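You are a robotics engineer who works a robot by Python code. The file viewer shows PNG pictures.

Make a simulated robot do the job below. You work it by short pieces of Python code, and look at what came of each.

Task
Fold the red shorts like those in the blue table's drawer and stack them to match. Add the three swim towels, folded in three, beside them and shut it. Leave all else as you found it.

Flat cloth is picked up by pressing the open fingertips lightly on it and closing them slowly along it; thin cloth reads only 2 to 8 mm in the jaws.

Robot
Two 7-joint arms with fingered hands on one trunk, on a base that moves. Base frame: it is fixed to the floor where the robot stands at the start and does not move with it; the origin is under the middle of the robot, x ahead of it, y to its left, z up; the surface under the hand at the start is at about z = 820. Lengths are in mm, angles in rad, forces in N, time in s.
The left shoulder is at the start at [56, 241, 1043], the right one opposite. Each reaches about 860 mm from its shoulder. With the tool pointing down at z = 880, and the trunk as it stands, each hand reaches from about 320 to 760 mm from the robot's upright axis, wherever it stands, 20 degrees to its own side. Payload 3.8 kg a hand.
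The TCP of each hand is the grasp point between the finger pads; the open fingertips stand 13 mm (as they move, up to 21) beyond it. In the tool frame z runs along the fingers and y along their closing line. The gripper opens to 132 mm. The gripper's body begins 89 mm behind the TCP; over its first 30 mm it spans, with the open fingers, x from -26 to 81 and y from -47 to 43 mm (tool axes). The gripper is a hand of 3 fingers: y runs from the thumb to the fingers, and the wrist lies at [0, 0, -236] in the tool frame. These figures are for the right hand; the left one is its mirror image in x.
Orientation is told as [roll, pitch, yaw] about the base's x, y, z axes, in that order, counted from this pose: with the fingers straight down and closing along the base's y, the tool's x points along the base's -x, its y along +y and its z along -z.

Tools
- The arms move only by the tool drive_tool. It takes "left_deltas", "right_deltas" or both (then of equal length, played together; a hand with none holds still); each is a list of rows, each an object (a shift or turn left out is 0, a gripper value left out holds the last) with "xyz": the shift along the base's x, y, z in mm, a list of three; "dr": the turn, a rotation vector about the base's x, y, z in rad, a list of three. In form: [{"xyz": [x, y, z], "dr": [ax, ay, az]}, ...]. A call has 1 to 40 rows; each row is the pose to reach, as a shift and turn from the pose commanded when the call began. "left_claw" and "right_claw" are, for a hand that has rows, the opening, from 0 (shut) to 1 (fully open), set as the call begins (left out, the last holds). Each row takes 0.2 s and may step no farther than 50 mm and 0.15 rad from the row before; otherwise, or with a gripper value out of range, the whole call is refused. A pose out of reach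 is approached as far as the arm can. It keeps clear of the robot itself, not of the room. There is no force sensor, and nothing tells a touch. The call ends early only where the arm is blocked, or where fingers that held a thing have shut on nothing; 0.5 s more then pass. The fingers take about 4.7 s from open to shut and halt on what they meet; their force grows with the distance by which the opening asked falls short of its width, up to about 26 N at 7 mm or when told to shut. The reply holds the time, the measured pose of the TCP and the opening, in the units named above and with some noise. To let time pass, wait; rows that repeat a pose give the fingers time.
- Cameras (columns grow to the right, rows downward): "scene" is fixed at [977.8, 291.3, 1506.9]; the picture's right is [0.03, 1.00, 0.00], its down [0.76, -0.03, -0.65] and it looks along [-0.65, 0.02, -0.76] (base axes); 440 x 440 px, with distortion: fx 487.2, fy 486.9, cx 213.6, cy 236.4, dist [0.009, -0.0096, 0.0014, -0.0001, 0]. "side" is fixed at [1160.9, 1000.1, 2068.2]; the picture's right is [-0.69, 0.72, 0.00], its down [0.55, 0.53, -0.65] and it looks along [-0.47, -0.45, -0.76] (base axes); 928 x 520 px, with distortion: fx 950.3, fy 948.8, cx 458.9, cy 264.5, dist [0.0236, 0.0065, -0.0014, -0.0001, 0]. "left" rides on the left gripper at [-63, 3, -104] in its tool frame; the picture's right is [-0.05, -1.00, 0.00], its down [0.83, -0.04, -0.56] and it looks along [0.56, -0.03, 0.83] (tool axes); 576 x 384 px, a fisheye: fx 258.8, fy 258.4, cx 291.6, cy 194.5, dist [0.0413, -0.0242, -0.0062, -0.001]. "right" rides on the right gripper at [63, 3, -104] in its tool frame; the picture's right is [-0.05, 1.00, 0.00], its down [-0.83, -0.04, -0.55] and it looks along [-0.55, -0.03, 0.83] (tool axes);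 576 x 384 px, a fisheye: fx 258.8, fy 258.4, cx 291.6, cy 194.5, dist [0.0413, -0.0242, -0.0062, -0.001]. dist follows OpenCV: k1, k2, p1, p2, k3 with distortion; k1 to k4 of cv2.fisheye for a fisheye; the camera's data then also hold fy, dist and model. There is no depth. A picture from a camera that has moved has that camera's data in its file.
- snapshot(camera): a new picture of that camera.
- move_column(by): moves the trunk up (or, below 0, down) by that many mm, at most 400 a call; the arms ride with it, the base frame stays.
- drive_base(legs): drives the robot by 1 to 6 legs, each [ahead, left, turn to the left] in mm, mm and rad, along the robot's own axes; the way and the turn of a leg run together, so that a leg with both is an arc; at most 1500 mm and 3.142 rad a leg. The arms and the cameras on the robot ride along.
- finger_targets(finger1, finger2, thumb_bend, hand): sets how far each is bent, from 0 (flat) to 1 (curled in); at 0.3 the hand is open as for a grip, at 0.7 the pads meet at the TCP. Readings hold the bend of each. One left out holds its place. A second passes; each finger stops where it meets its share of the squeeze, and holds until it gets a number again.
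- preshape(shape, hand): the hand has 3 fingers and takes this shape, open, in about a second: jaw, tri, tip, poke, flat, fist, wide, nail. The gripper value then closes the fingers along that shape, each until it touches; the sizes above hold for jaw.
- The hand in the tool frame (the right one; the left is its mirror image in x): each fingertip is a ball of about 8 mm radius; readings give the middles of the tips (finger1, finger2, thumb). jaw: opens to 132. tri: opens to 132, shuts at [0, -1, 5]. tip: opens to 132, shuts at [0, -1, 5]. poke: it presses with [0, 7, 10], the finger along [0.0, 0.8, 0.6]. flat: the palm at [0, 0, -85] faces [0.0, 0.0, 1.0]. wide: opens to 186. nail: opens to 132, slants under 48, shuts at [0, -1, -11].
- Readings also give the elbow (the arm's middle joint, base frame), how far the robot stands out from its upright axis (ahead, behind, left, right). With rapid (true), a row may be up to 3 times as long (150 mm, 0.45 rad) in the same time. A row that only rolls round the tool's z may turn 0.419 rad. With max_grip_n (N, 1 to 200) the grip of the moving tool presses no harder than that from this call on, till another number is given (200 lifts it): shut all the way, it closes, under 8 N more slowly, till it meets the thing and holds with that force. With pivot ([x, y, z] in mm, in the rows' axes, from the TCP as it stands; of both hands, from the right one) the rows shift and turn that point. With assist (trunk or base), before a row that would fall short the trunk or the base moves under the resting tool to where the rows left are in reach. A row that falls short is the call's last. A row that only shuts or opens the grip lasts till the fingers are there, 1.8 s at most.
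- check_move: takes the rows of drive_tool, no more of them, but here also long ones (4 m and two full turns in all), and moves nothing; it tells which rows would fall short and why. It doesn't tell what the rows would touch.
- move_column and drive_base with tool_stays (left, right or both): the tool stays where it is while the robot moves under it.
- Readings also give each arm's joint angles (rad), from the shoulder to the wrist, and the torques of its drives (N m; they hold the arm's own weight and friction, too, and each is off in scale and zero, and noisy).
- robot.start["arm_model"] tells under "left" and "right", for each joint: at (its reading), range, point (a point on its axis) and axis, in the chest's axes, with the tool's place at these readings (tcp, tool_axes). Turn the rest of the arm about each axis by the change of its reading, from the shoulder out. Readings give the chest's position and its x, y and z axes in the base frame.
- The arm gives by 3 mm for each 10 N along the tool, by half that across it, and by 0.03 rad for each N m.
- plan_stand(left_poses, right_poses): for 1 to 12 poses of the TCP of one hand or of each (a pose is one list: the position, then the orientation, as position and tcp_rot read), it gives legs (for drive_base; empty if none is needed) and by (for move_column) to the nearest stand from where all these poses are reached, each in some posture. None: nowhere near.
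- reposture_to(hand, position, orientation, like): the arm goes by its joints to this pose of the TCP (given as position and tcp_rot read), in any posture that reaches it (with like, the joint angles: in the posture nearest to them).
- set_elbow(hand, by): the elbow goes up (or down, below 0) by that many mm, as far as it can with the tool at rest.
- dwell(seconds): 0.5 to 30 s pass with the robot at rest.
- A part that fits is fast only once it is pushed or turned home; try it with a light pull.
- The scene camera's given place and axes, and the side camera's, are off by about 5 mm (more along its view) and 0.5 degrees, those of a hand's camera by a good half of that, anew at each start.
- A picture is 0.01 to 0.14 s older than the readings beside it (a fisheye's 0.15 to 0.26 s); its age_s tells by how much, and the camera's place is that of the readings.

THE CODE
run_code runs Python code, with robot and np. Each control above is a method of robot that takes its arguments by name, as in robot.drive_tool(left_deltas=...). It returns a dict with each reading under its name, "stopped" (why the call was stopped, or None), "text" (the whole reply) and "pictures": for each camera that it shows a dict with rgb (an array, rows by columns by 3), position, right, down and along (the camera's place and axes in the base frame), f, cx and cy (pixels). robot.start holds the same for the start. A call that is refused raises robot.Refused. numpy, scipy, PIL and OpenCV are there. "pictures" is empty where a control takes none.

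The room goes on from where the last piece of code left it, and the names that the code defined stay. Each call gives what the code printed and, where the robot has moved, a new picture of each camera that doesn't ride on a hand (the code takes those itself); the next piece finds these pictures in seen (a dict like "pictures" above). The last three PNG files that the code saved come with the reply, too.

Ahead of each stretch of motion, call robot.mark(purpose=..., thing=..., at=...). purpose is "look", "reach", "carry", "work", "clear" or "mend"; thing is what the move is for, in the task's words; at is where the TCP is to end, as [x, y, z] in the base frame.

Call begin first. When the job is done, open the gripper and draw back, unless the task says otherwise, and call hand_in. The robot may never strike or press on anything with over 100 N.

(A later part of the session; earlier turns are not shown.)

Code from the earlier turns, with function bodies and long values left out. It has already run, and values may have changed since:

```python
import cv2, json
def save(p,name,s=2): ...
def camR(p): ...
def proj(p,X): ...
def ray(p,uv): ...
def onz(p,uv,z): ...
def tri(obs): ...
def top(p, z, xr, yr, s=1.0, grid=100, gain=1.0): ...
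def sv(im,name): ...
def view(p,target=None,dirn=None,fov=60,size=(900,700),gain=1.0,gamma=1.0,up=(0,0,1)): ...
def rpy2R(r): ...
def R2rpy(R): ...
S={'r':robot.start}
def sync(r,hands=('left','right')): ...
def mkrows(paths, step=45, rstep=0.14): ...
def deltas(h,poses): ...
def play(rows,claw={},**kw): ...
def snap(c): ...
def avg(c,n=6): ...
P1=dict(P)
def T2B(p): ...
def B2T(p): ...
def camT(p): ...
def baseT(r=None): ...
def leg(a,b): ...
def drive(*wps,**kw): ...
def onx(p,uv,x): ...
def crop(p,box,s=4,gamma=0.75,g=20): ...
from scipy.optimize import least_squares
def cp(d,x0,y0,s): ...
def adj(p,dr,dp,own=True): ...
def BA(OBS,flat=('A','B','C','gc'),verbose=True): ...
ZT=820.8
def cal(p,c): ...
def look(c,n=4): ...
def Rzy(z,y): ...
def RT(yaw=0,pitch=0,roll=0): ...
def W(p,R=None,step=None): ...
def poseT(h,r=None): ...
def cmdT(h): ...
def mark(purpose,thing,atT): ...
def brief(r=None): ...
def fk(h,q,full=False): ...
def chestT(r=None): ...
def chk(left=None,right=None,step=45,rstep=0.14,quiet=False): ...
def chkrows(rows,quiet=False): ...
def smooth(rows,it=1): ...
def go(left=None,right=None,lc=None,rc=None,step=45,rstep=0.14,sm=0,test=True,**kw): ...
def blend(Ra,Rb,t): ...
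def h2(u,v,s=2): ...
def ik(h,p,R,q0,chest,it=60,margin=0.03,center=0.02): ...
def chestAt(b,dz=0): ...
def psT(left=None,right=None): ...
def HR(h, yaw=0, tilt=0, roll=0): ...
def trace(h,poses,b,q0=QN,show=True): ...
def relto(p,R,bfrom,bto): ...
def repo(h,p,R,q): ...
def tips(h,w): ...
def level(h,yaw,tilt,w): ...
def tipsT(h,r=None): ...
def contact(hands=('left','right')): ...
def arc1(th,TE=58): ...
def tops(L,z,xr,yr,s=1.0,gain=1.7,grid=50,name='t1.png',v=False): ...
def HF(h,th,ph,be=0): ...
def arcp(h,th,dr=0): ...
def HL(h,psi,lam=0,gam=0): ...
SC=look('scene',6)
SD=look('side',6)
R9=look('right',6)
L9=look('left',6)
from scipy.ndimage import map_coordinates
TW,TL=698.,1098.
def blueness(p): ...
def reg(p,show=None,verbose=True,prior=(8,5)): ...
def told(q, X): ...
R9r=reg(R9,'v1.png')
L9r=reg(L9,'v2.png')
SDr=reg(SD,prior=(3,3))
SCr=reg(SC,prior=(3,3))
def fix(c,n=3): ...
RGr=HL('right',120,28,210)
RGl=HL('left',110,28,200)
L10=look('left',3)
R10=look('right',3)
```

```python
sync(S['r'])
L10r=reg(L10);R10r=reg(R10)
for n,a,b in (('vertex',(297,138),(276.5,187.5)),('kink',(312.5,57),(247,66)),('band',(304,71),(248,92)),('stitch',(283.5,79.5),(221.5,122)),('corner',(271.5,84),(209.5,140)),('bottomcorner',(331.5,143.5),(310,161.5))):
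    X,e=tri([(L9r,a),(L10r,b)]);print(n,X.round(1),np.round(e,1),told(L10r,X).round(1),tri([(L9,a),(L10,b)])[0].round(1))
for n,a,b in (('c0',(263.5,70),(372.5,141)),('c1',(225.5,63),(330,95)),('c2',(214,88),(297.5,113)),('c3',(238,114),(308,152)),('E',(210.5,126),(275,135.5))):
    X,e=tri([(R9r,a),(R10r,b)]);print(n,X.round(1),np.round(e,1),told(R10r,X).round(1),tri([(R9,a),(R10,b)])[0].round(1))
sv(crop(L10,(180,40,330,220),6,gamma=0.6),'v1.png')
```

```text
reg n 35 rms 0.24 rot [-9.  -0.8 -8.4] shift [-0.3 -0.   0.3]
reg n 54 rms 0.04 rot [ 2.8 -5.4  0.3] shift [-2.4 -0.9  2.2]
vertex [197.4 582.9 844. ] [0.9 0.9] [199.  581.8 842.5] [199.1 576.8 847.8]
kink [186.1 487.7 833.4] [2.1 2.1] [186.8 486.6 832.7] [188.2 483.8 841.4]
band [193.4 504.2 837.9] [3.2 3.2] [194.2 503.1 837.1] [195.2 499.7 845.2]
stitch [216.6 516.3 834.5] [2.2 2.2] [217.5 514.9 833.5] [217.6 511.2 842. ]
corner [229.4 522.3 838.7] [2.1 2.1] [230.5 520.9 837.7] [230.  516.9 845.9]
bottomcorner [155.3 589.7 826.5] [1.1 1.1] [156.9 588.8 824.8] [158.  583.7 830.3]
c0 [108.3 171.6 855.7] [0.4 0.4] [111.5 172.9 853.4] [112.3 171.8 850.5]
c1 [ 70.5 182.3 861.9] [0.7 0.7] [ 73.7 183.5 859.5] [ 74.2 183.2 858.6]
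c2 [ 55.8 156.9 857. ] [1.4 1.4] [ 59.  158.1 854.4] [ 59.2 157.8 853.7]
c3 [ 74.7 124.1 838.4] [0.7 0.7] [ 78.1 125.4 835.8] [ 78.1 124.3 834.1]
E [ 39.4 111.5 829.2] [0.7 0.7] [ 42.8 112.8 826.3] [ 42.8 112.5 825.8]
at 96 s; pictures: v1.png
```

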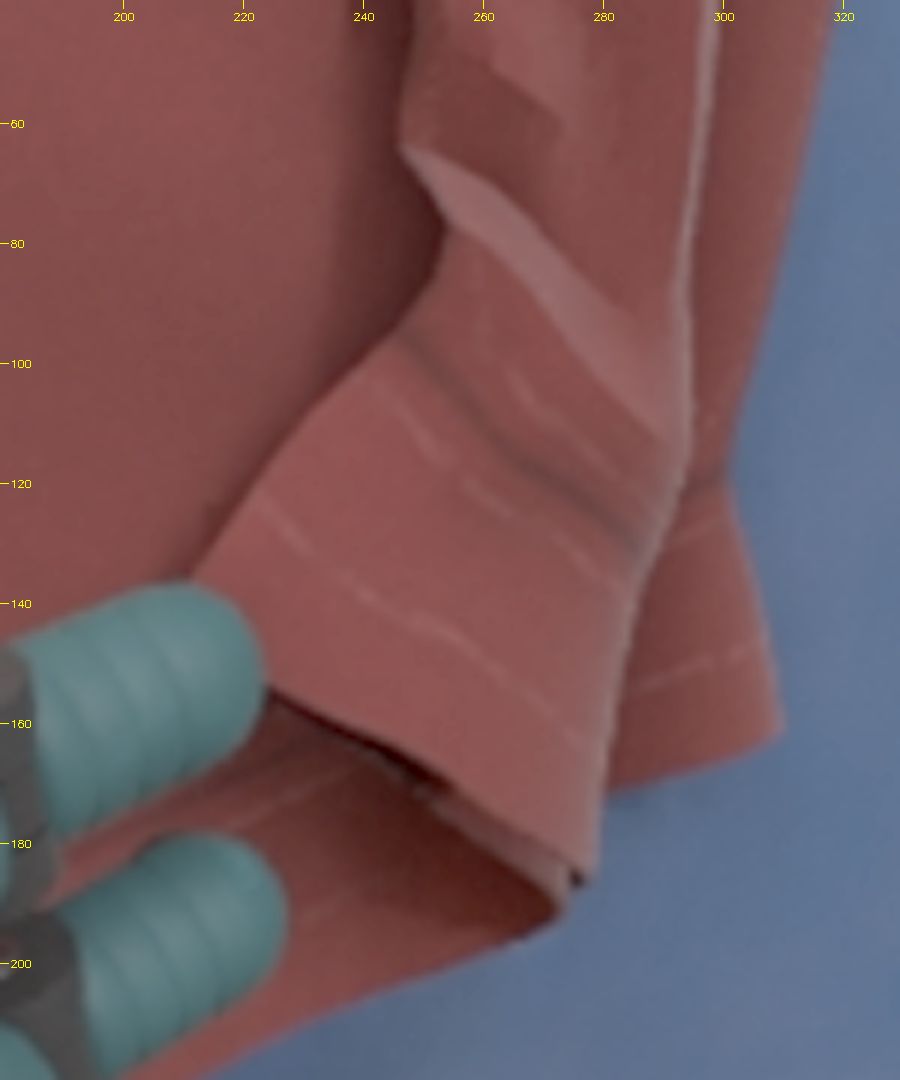

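```python
mark('mend','red shorts',[89,159,866])
r=go(left=[W([207,527,868],RGl,20),W([207,527,856],RGl,8)],right=[W([89,159,875],RGr,20),W([89,159,866],RGr,8)]);contact()
L11=look('left',3);R11=look('right',3)
sv(crop(L11,(150,60,420,260),5,gamma=0.6),'l.png');sv(crop(R11,(180,60,450,260),5,gamma=0.6),'r.png')
```

```text
left err [0.3 0.2 0. ] rot [-0.001  0.004 -0.006] tipz [824.1 824.1 864.2] tips [[-11.6, 41.1, 5.1], [12.5, 41.2, 5.0], [-0.3, -42.5, 4.4]] w 65.1 tau [16.39, 3.83, 5.85, -0.69, 0.15, 0.32, 0.03]
right err [ 1.1  0.  -0.4] rot [-0.004  0.004 -0.003] tipz [831.9 831.  875. ] tips [[12.1, 44.0, 5.5], [-11.6, 44.1, 6.5], [0.1, -44.4, 4.1]] w 72.5 tau [10.2, 2.95, 7.71, -0.55, 0.25, 0.25, -0.08]
at 97 s; pictures: scene, side, l.png, r.png
```

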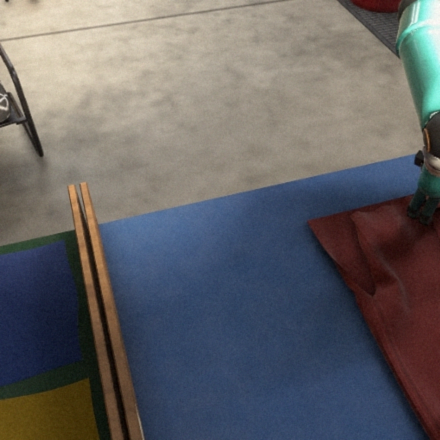

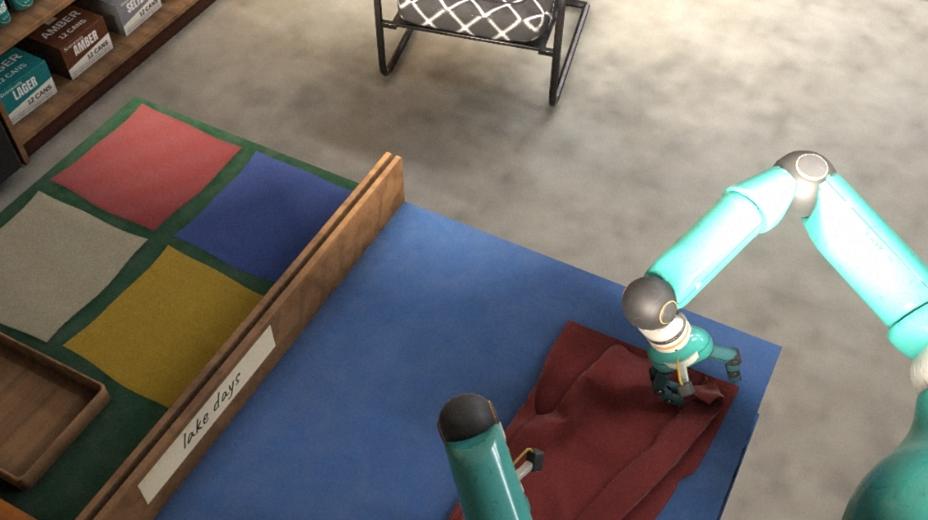

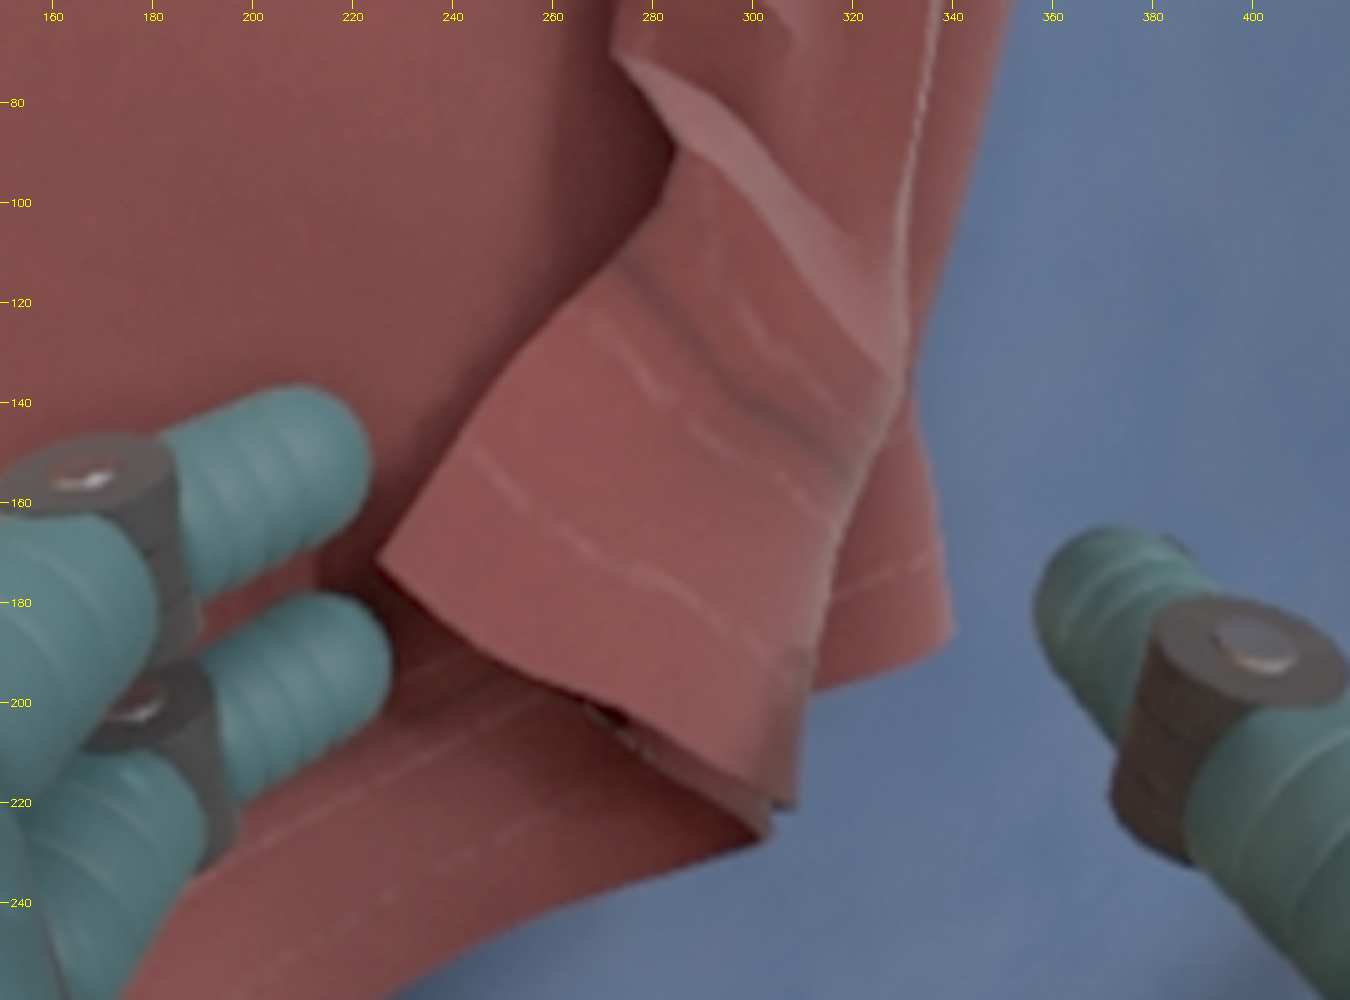

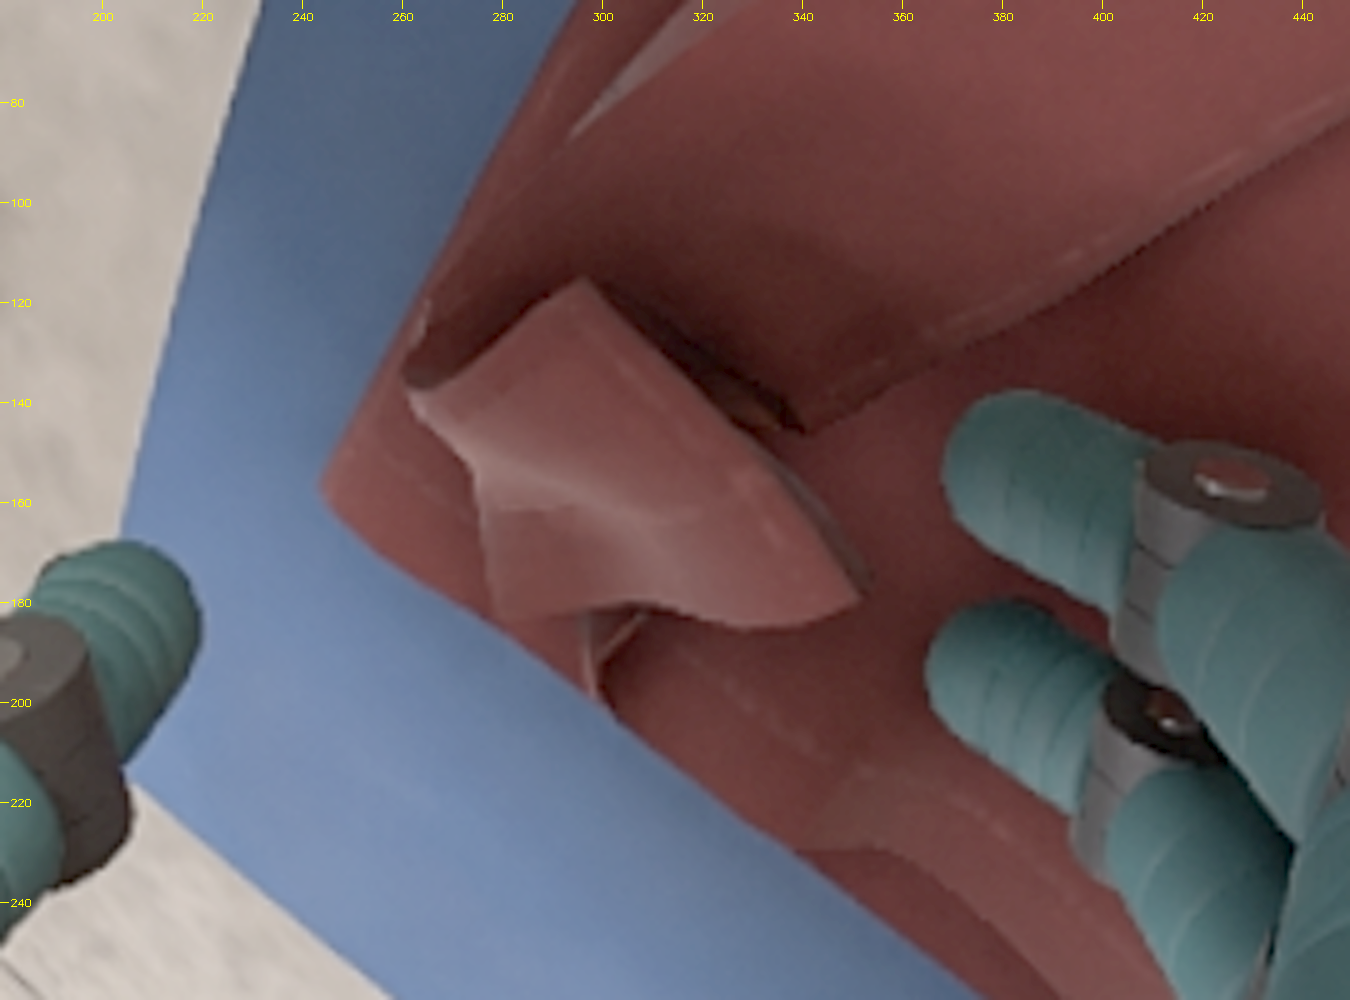

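```python
for n,a,b in (('vertex',(276.5,187.5),(308.5,221)),('kink',(247,66),(272,70)),('band',(246,94),(272,111.5)),('stitch',(221.5,122),(242.5,147.5)),('bottomcorner',(310,161.5),(340.5,186)),('lowvertex',(274,192),(303.5,227.5))):
    print(n,*[np.round(v,1) for v in tri([(L10,a),(L11,b)])])
print('corner',tri([(L9,(271.5,84)),(L11,(225,171.5))]),onz(L11,[(225,171.5)],836),onz(L11,[(225,171.5)],830))
for n,a,b in (('c0',(372.5,141),(352,179)),('c1',(330,95),(296.5,115)),('c2',(297.5,113),(260.5,137)),('c3',(308,152),(279,183)),('E',(275,135.5),(243,157))):
    print(n,*[np.round(v,1) for v in tri([(R10,a),(R11,b)])])
print(tipsT('left').round(1),tipsT('right').round(1))
print(proj(L11,tipsT('left')).round(1),proj(R11,tipsT('right')).round(1))
```

```text
vertex [195.8 585.7 836.8] [1.1 1.1]
kink [178.  489.6 808.8] [0.9 0.9]
band [190.7 506.  824.6] [0.2 0.2]
stitch [214.7 515.6 828.6] [0.5 0.5]
bottomcorner [151.  597.  813.6] [0.2 0.2]
lowvertex [199.8 589.8 835.8] [0.4 0.4]
corner (array([230.41909171, 517.02361308, 840.13142195]), [1.7621385746839628, 1.7621385746839295]) [[228.63063421 518.83743578 836.        ]] [[228.43564779 522.45851716 830.        ]]
c0 [111.  172.6 852.7] [0.1 0.1]
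c1 [ 71.5 178.2 845.1] [0.1 0.1]
c2 [ 56.4 150.3 839.7] [0.3 0.3]
c3 [ 77.2 122.3 831.2] [0.5 0.5]
E [ 39.1 104.4 814. ] [0.2 0.2]
[[234.9 504.6 832.1]
 [243.4 527.1 832.1]
 [170.1 540.7 872.2]] [[115.4 187.4 839.9]
 [126.9 166.7 839. ]
 [ 54.4 138.7 883. ]]
[[200.3 152.5]
 [205.5 193.5]
 [365.9 180.8]] [[384.3 151.7]
 [378.  193.1]
 [200.8 183.4]]
at 97 s; pictures: none, as the robot has not moved
```

```python
def lin(a,b,t): return np.array(a,float)+(np.array(b,float)-np.array(a,float))*np.clip(t,0,1)
rows={'left':[W(lin([207,527,855],[207,527,840],i/11.5),RGl) for i in range(1,15)],'right':[W(lin([89,159,866],[89,159,849],i/13),RGr) for i in range(1,15)]}
r=play(rows,{'left':0,'right':0});contact()
L11=look('left',2);R11=look('right',2)
a=np.hstack([crop(L11,(190,70,400,260),4,gamma=0.6),crop(R11,(190,70,400,260),4,gamma=0.6)]);sv(a,'v1.png')
```

```text
left err [ 0.2  0.1 -0.1] rot [-0.001  0.004 -0.006] tipz [823.2 825.4 831.4] tips [[-12.0, 5.1, 7.2], [12.0, 4.1, 5.1], [-0.2, -8.1, 4.9]] w 0.0 tau [16.23, 4.43, 5.91, -0.77, 0.14, 0.32, -0.01]
right err [ 1.2  0.4 -0.6] rot [-0.003  0.002 -0.003] tipz [832.3 835.2 838.2] tips [[12.1, 5.2, 6.4], [-12.4, 2.2, 4.8], [-0.1, -6.6, 6.0]] w 0.0 tau [10.27, 2.97, 7.42, -0.28, 0.37, 0.41, -0.02]
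at 100 s; pictures: scene, side, v1.png
```

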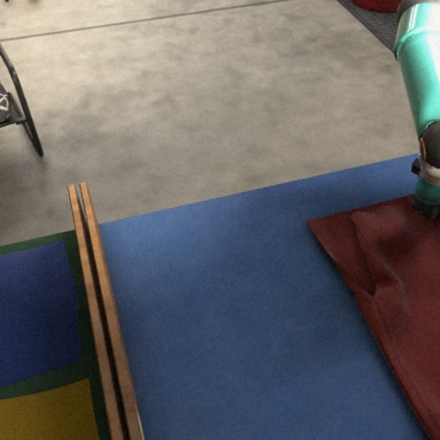

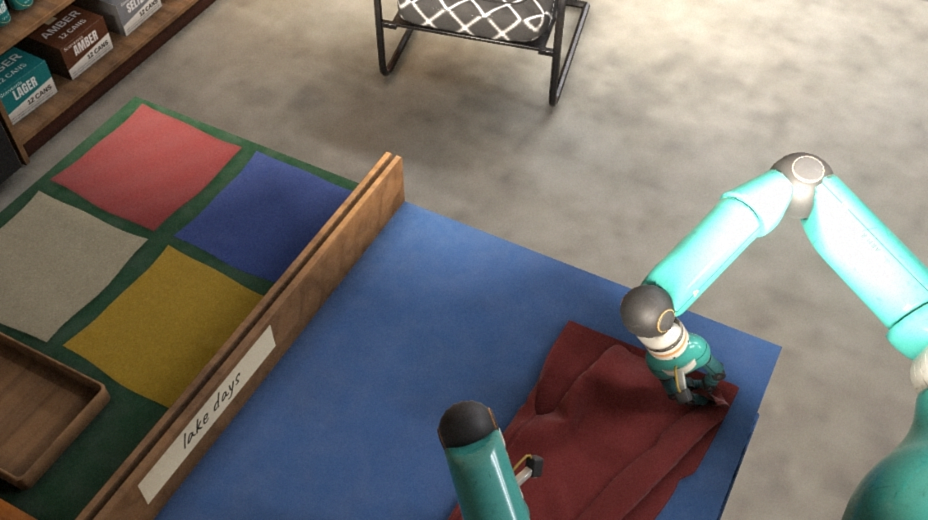

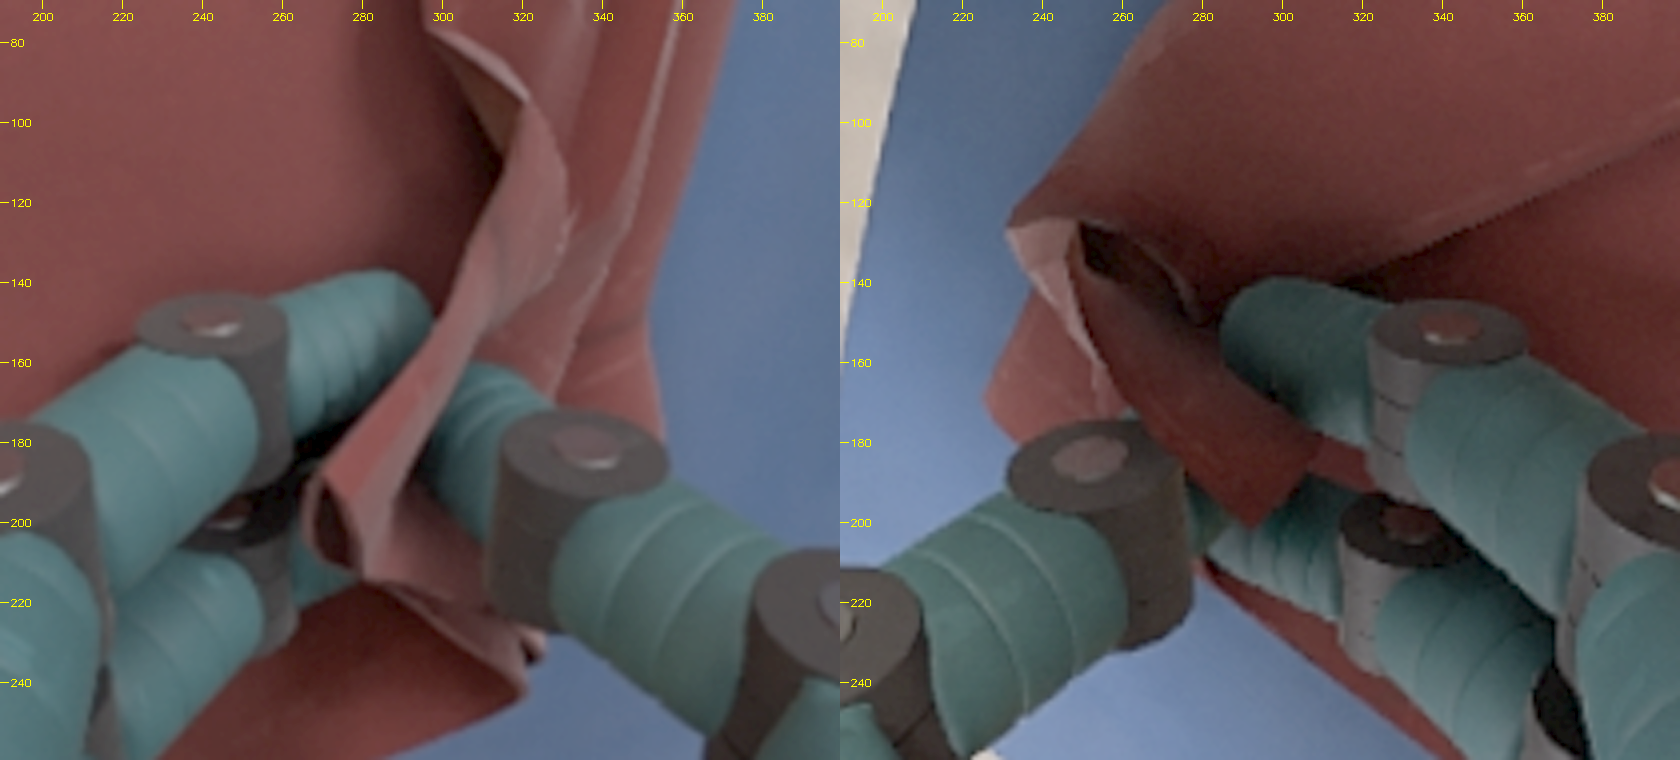

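```python
mark('mend','red shorts',[385,130,1116])
Lw=[W([210,530,870],RGl,15),W([235,545,920],HL('left',100,10,160)),W([300,558,978],HL('left',92,20,65)),W([385,560,998],HL('left',90,32,50))]
Rw=[W([92,156,885],RGr,15),W([135,143,975],HL('right',105,10,160)),W([240,132,1075],HL('right',95,25,55)),W([385,130,1116],HL('right',90,38,45))]
r=go(left=Lw,right=Rw,step=35,sm=1);brief();contact()
L11=look('left',2);R11=look('right',2);save(L11,'l.png');save(R11,'r.png')
```

```text
t 104.5 stopped None baseT [-3.00541e+02  3.51080e+02  1.00000e-03] trunk [-345.0, 137.0] out [720.0, 280.0, 500.0, 480.0]
left [384.7 560.2 997.4] z [ 0.34 -0.41 -0.85] y [0.94 0.07 0.34] w 0.0 bend [0.7, 0.72, 0.7] q [2.185, 1.243, -1.36, 1.267, -1.168, 1.232, -2.628] elb [  40.  779. 1137.]
right [ 385.2  130.2 1115.4] z [ 0.43  0.43 -0.79] y [ 0.89 -0.1   0.44] w 0.0 bend [0.72, 0.74, 0.7] q [2.304, 1.23, -1.208, 1.134, -1.218, 1.395, -2.639] elb [  34.  -69. 1167.]
left err [-0.3  0.2 -0.6] rot [ 0.001 -0.    -0.003] tipz [989.9 981.6 982.9] tips [[-12.0, 5.1, 7.2], [12.0, 4.1, 5.1], [0.8, -7.3, 4.3]] w 0.0 tau [14.37, 3.99, 6.36, -0.98, -0.02, -0.62, 0.06]
right err [ 0.2  0.2 -0.6] rot [-0.006  0.001  0.003] tipz [1109.2 1098.6 1103. ] tips [[12.8, 2.4, 6.0], [-12.7, -2.1, 3.1], [-0.2, -4.1, 3.2]] w 0.0 tau [11.1, 1.85, 7.64, -0.58, 0.02, -0.74, 0.03]
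at 105 s; pictures: scene, side, l.png, r.png
```

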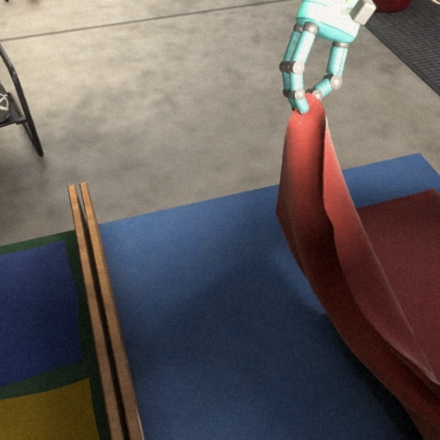

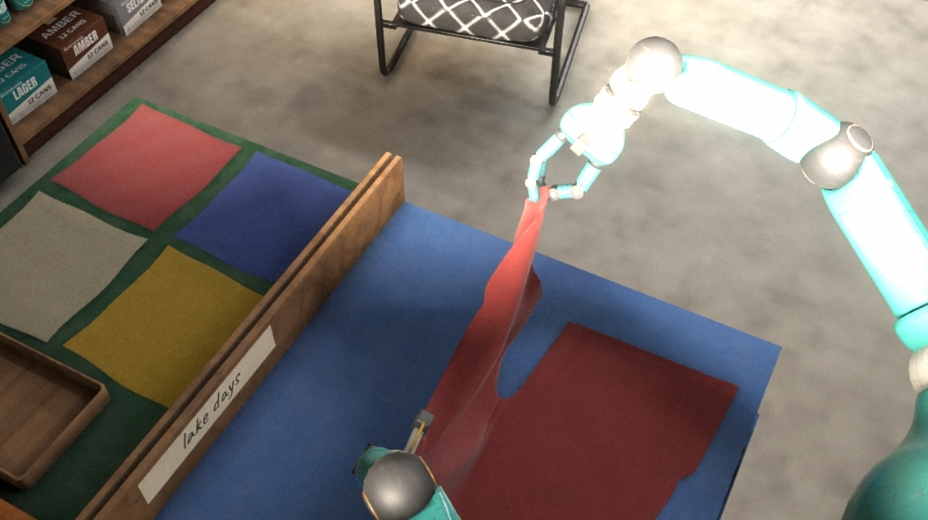

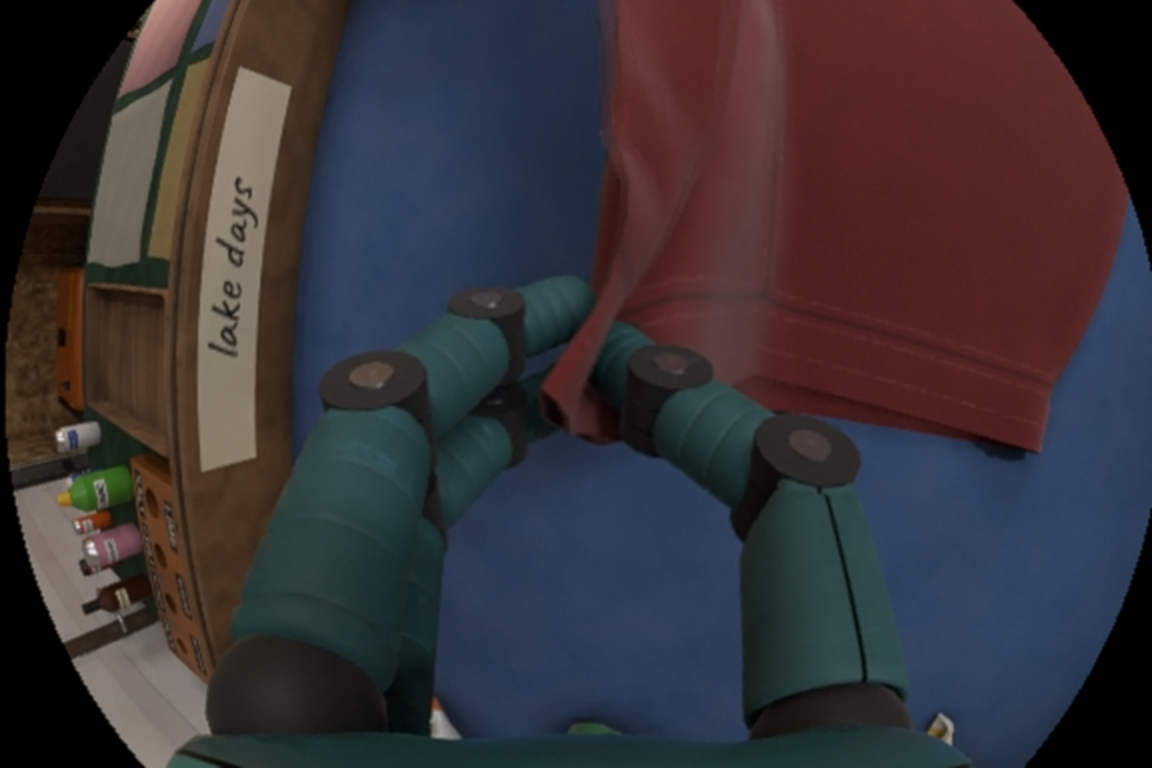

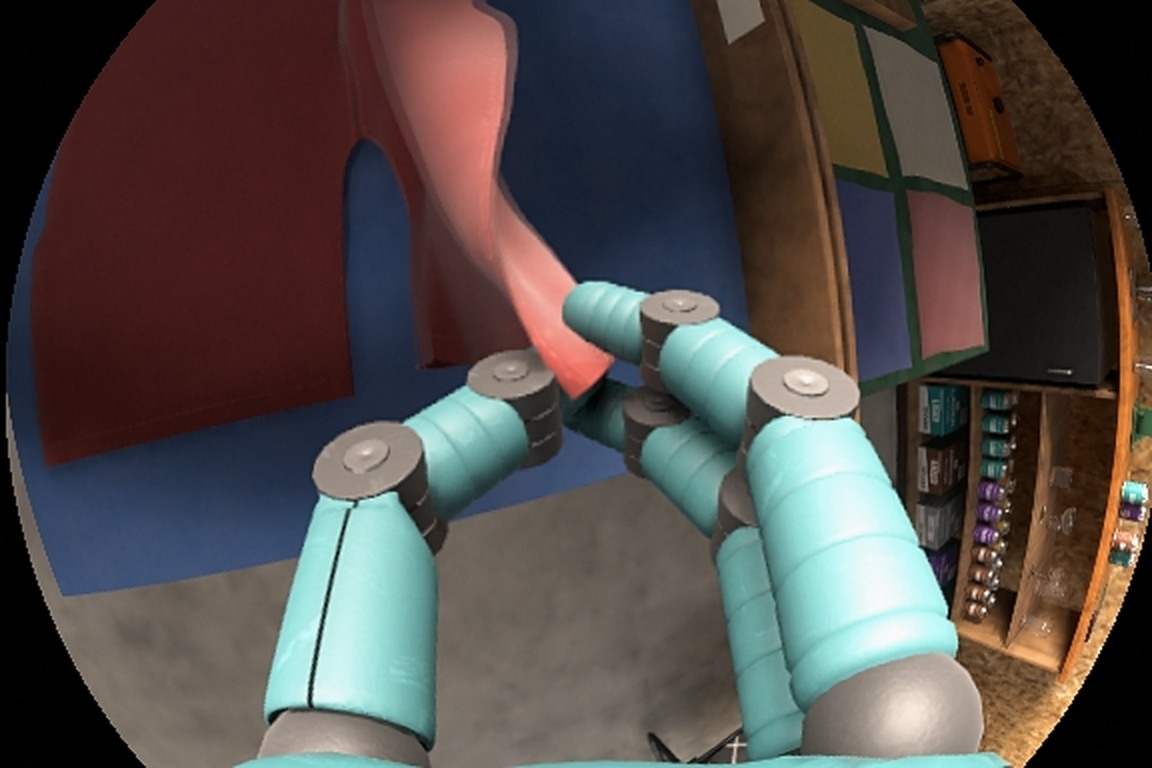

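```python
DN={'left':[([335,561,995],(92,32,50)),([275,562,968],(96,35,48)),([222,562,920],(100,38,45)),([190,562,872],(104,42,45))],
    'right':[([315,130,1108],(92,36,48)),([215,130,1055],(98,36,52)),([125,130,975],(104,38,55)),([70,130,888],(108,40,55))]}
END={'left':([180,562,848],(104,42,45)),'right':([60,130,850],(108,40,55))}
for h in DN: trace(h,[(p,HL(h,*a)) for p,a in DN[h]+[END[h]]],baseT(),q0=S['r'][h+'_joint angles'])
if chk(left=[W(p,HL('left',*a)) for p,a in DN['left']+[END['left']]],right=[W(p,HL('right',*a)) for p,a in DN['right']+[END['right']]],step=35):
    mark('work','red shorts',[70,130,888])
    r=go(left=[W(p,HL('left',*a)) for p,a in DN['left']],right=[W(p,HL('right',*a)) for p,a in DN['right']],step=35);brief();contact()
    L9=look('left',2);R9=look('right',2);SD=fix('side',2);save(L9,'l.png');save(R9,'r.png')
    tops([SD,L9,R9],828,(-40,440),(40,640),1.0)
```

```text
left [335 561 995] [ 2.17  1.39 -1.32  1.55 -1.2   1.21 -2.51] 0.0 0.0
   left [275 562 968] [ 2.09  1.59 -1.29  1.9  -1.26  1.05 -2.45] 0.0 0.0
   left [222 562 920] [ 1.97  1.75 -1.31  2.19 -1.43  0.84 -2.38] 0.0 0.0
   left [190 562 872] [ 1.83  1.84 -1.38  2.35 -1.65  0.61 -2.33] 0.1 0.0
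   left [180 562 848] [ 1.77  1.84 -1.4   2.39 -1.77  0.55 -2.26] 0.1 0.0
   right [ 315  130 1108] [ 2.28  1.42 -1.15  1.46 -1.18  1.42 -2.5 ] 0.0 0.0
   right [ 215  130 1055] [ 2.14  1.71 -1.09  1.94 -1.09  1.26 -2.46] 0.0 0.0
   right [125 130 975] [ 1.98  2.04 -1.15  2.36 -1.04  0.94 -2.59] 0.1 0.0
   right [ 70 130 888] [ 1.22  2.26 -0.83  2.48 -0.9   0.46 -2.97] 39.1 0.043
   right [ 60 130 850] [ 0.99  2.24 -0.78  2.48 -0.99  0.31 -2.97] 51.3 0.062
16 rows: right hand would fall short: row 16 (row 16: joint 1, 4 at its end (1 is at the shoulder); short by 20.0 mm and 0.0 rad; the last pose is in reach with the trunk moved by 50.0 mm)
at 107 s; pictures: scene, side
```

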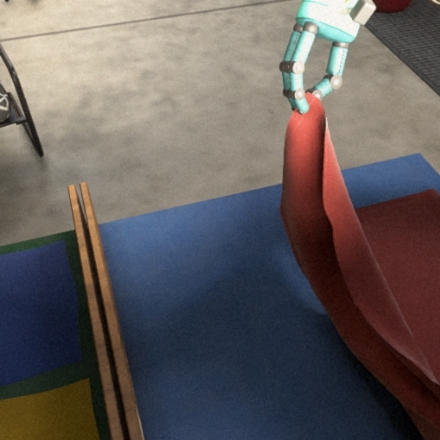

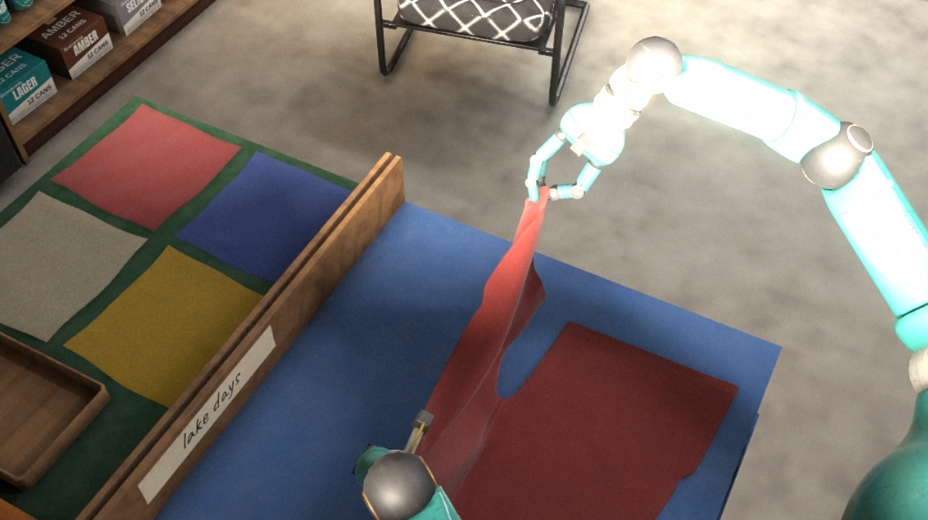

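```python
mark('work','red shorts',[70,130,888])
r=drive((-390,351,0))
DN={'left':[([262,562,958],(96,35,48)),([220,562,918],(100,38,45)),([190,562,872],(104,42,45))],
    'right':[([210,130,1052],(98,38,48)),([125,130,975],(104,40,48)),([70,130,888],(108,42,48))]}
END={'left':([180,562,848],(104,42,45)),'right':([60,130,850],(108,42,48))}
if chk(left=[W(p,HL('left',*a)) for p,a in DN['left']+[END['left']]],right=[W(p,HL('right',*a)) for p,a in DN['right']+[END['right']]],step=35):
    r=go(left=[W(p,HL('left',*a)) for p,a in DN['left']],right=[W(p,HL('right',*a)) for p,a in DN['right']],step=35);brief();contact()
    L9=look('left',2);R9=look('right',2);SD=fix('side',2);save(L9,'l.png');save(R9,'r.png')
    tops([SD,L9,R9],828,(-40,440),(40,640),1.0)
```

```text
legs [[-89.5, -0.0, -0.0008]]
stopped None baseT [-3.86719e+02  3.53800e+02  3.00000e-03]
13 rows: every row is in reach
t 111.2 stopped None baseT [-3.87035e+02  3.53785e+02  3.00000e-03] trunk [-344.0, 138.0] out [610.0, 280.0, 590.0, 620.0]
left [190.  561.9 872.2] z [ 0.47 -0.47 -0.74] y [ 0.82 -0.08  0.57] w 0.0 bend [0.7, 0.72, 0.7] q [1.848, 1.62, -1.386, 2.011, -1.48, 0.646, -2.552] elb [-143.  867. 1102.]
right [ 70.3 129.9 887.8] z [ 0.45  0.5  -0.74] y [0.8  0.14 0.58] w 0.0 bend [0.72, 0.74, 0.7] q [1.709, 1.953, -1.255, 2.405, -1.461, 0.583, -2.546] elb [-243. -192. 1133.]
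left err [ 0.  -0.1  0.2] rot [-0.002  0.005  0.001] tipz [865.9 858.6 856.6] tips [[-12.0, 5.1, 7.2], [12.0, 4.1, 5.1], [0.8, -7.3, 4.3]] w 0.0 tau [9.96, 4.42, 6.88, -1.15, 0.03, -0.58, -0.04]
right err [ 0.3 -0.1 -0.2] rot [ 0.003  0.002 -0.003] tipz [881.7 872.  875. ] tips [[12.4, 2.5, 5.0], [-12.7, -2.1, 3.1], [-0.2, -4.1, 3.2]] w 0.0 tau [4.83, 3.73, 7.52, -0.97, 0.07, -0.6, -0.04]
at 111 s; pictures: scene, side, l.png, r.png, t1.png
```

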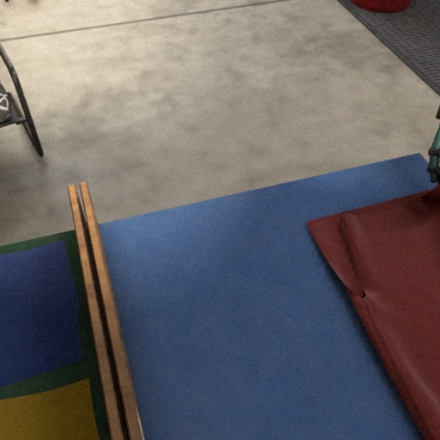

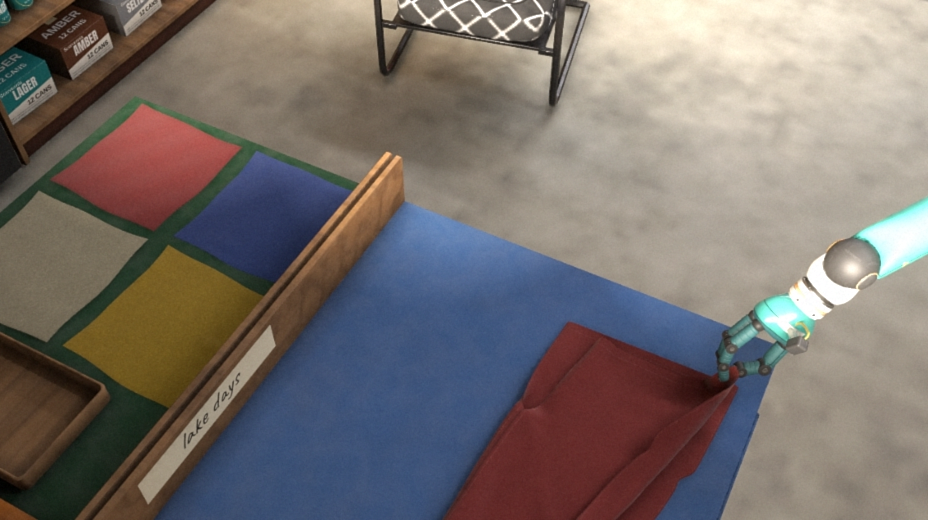

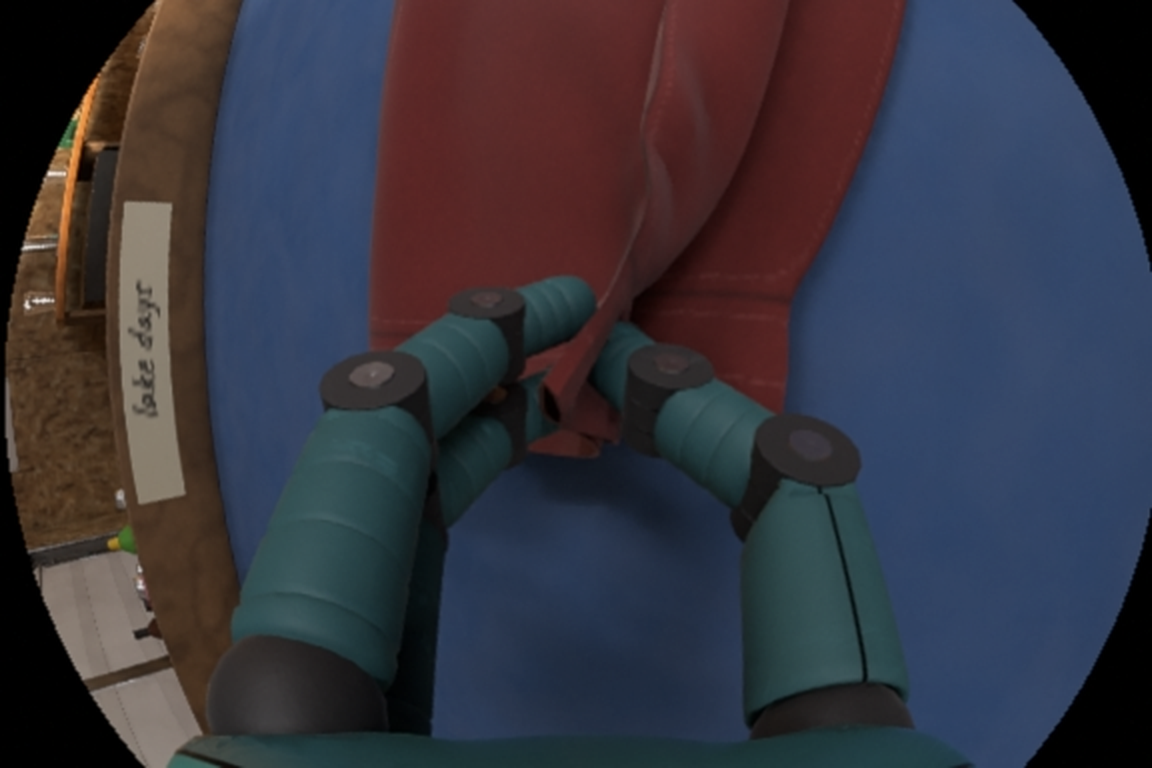

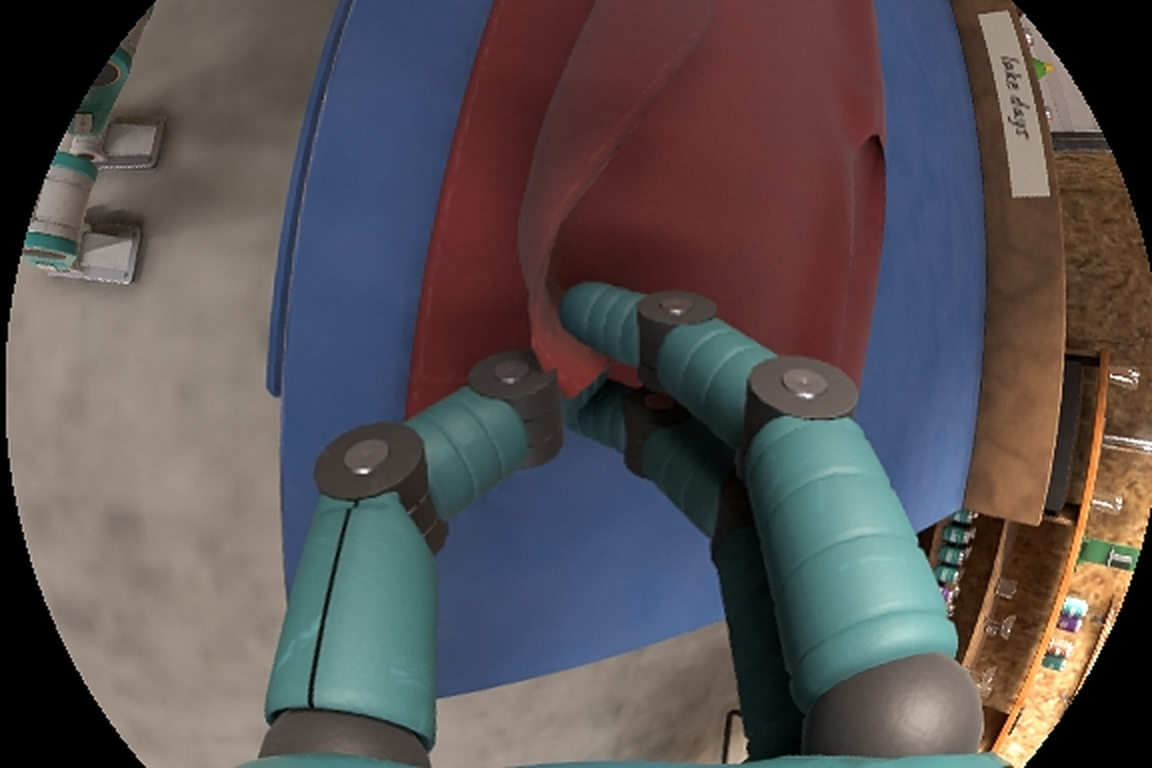

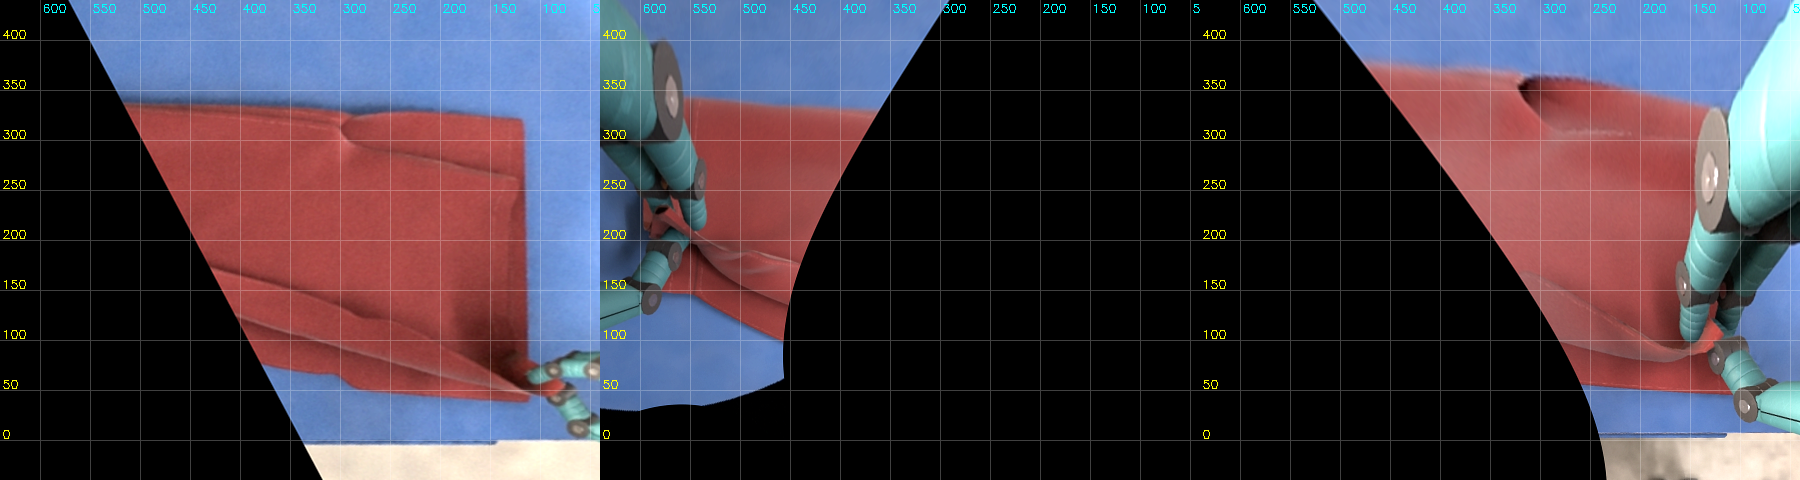

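```python
mark('mend','red shorts',[75,130,860])
Lw=[W([260,562,935],HL('left',100,42,42)),W([345,562,992],HL('left',95,42,40)),W([348,562,994],HL('left',95,42,40))]
Rw=[W([200,130,1010],HL('right',104,42,45)),W([330,130,1104],HL('right',98,44,40)),W([338,130,1100],HL('right',98,44,40))]
r=go(left=Lw,right=Rw,step=35)
Lw=[W([335,562,985],HL('left',96,44,40)),W([265,562,922],HL('left',104,50,40)),W([196,562,858],HL('left',108,55,42))]
Rw=[W([318,130,1078],HL('right',98,46,40)),W([195,130,965],HL('right',104,50,45)),W([80,130,864],HL('right',108,50,52))]
r=go(left=Lw,right=Rw,step=28);brief()
L9=look('left',2);R9=look('right',2);SD=fix('side',2);save(L9,'l.png');save(R9,'r.png')
tops([SD,L9,R9],828,(-40,440),(40,640),1.0)
```

```text
t 118.2 stopped None baseT [-3.87035e+02  3.53785e+02  3.00000e-03] trunk [-344.0, 138.0] out [610.0, 280.0, 600.0, 620.0]
left [196.2 561.7 857.7] z [ 0.61 -0.55 -0.57] y [ 0.66 -0.05  0.75] w 0.0 bend [0.7, 0.72, 0.7] q [1.696, 1.665, -1.408, 2.08, -1.829, 0.286, -2.405] elb [-160.  877. 1091.]
right [ 79.4 130.1 863.9] z [ 0.47  0.6  -0.64] y [0.77 0.08 0.64] w 0.0 bend [0.72, 0.74, 0.7] q [1.536, 1.948, -1.278, 2.353, -1.306, 0.318, -2.822] elb [-242. -193. 1129.]
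at 118 s; pictures: scene, side, l.png, r.png, t1.png
```

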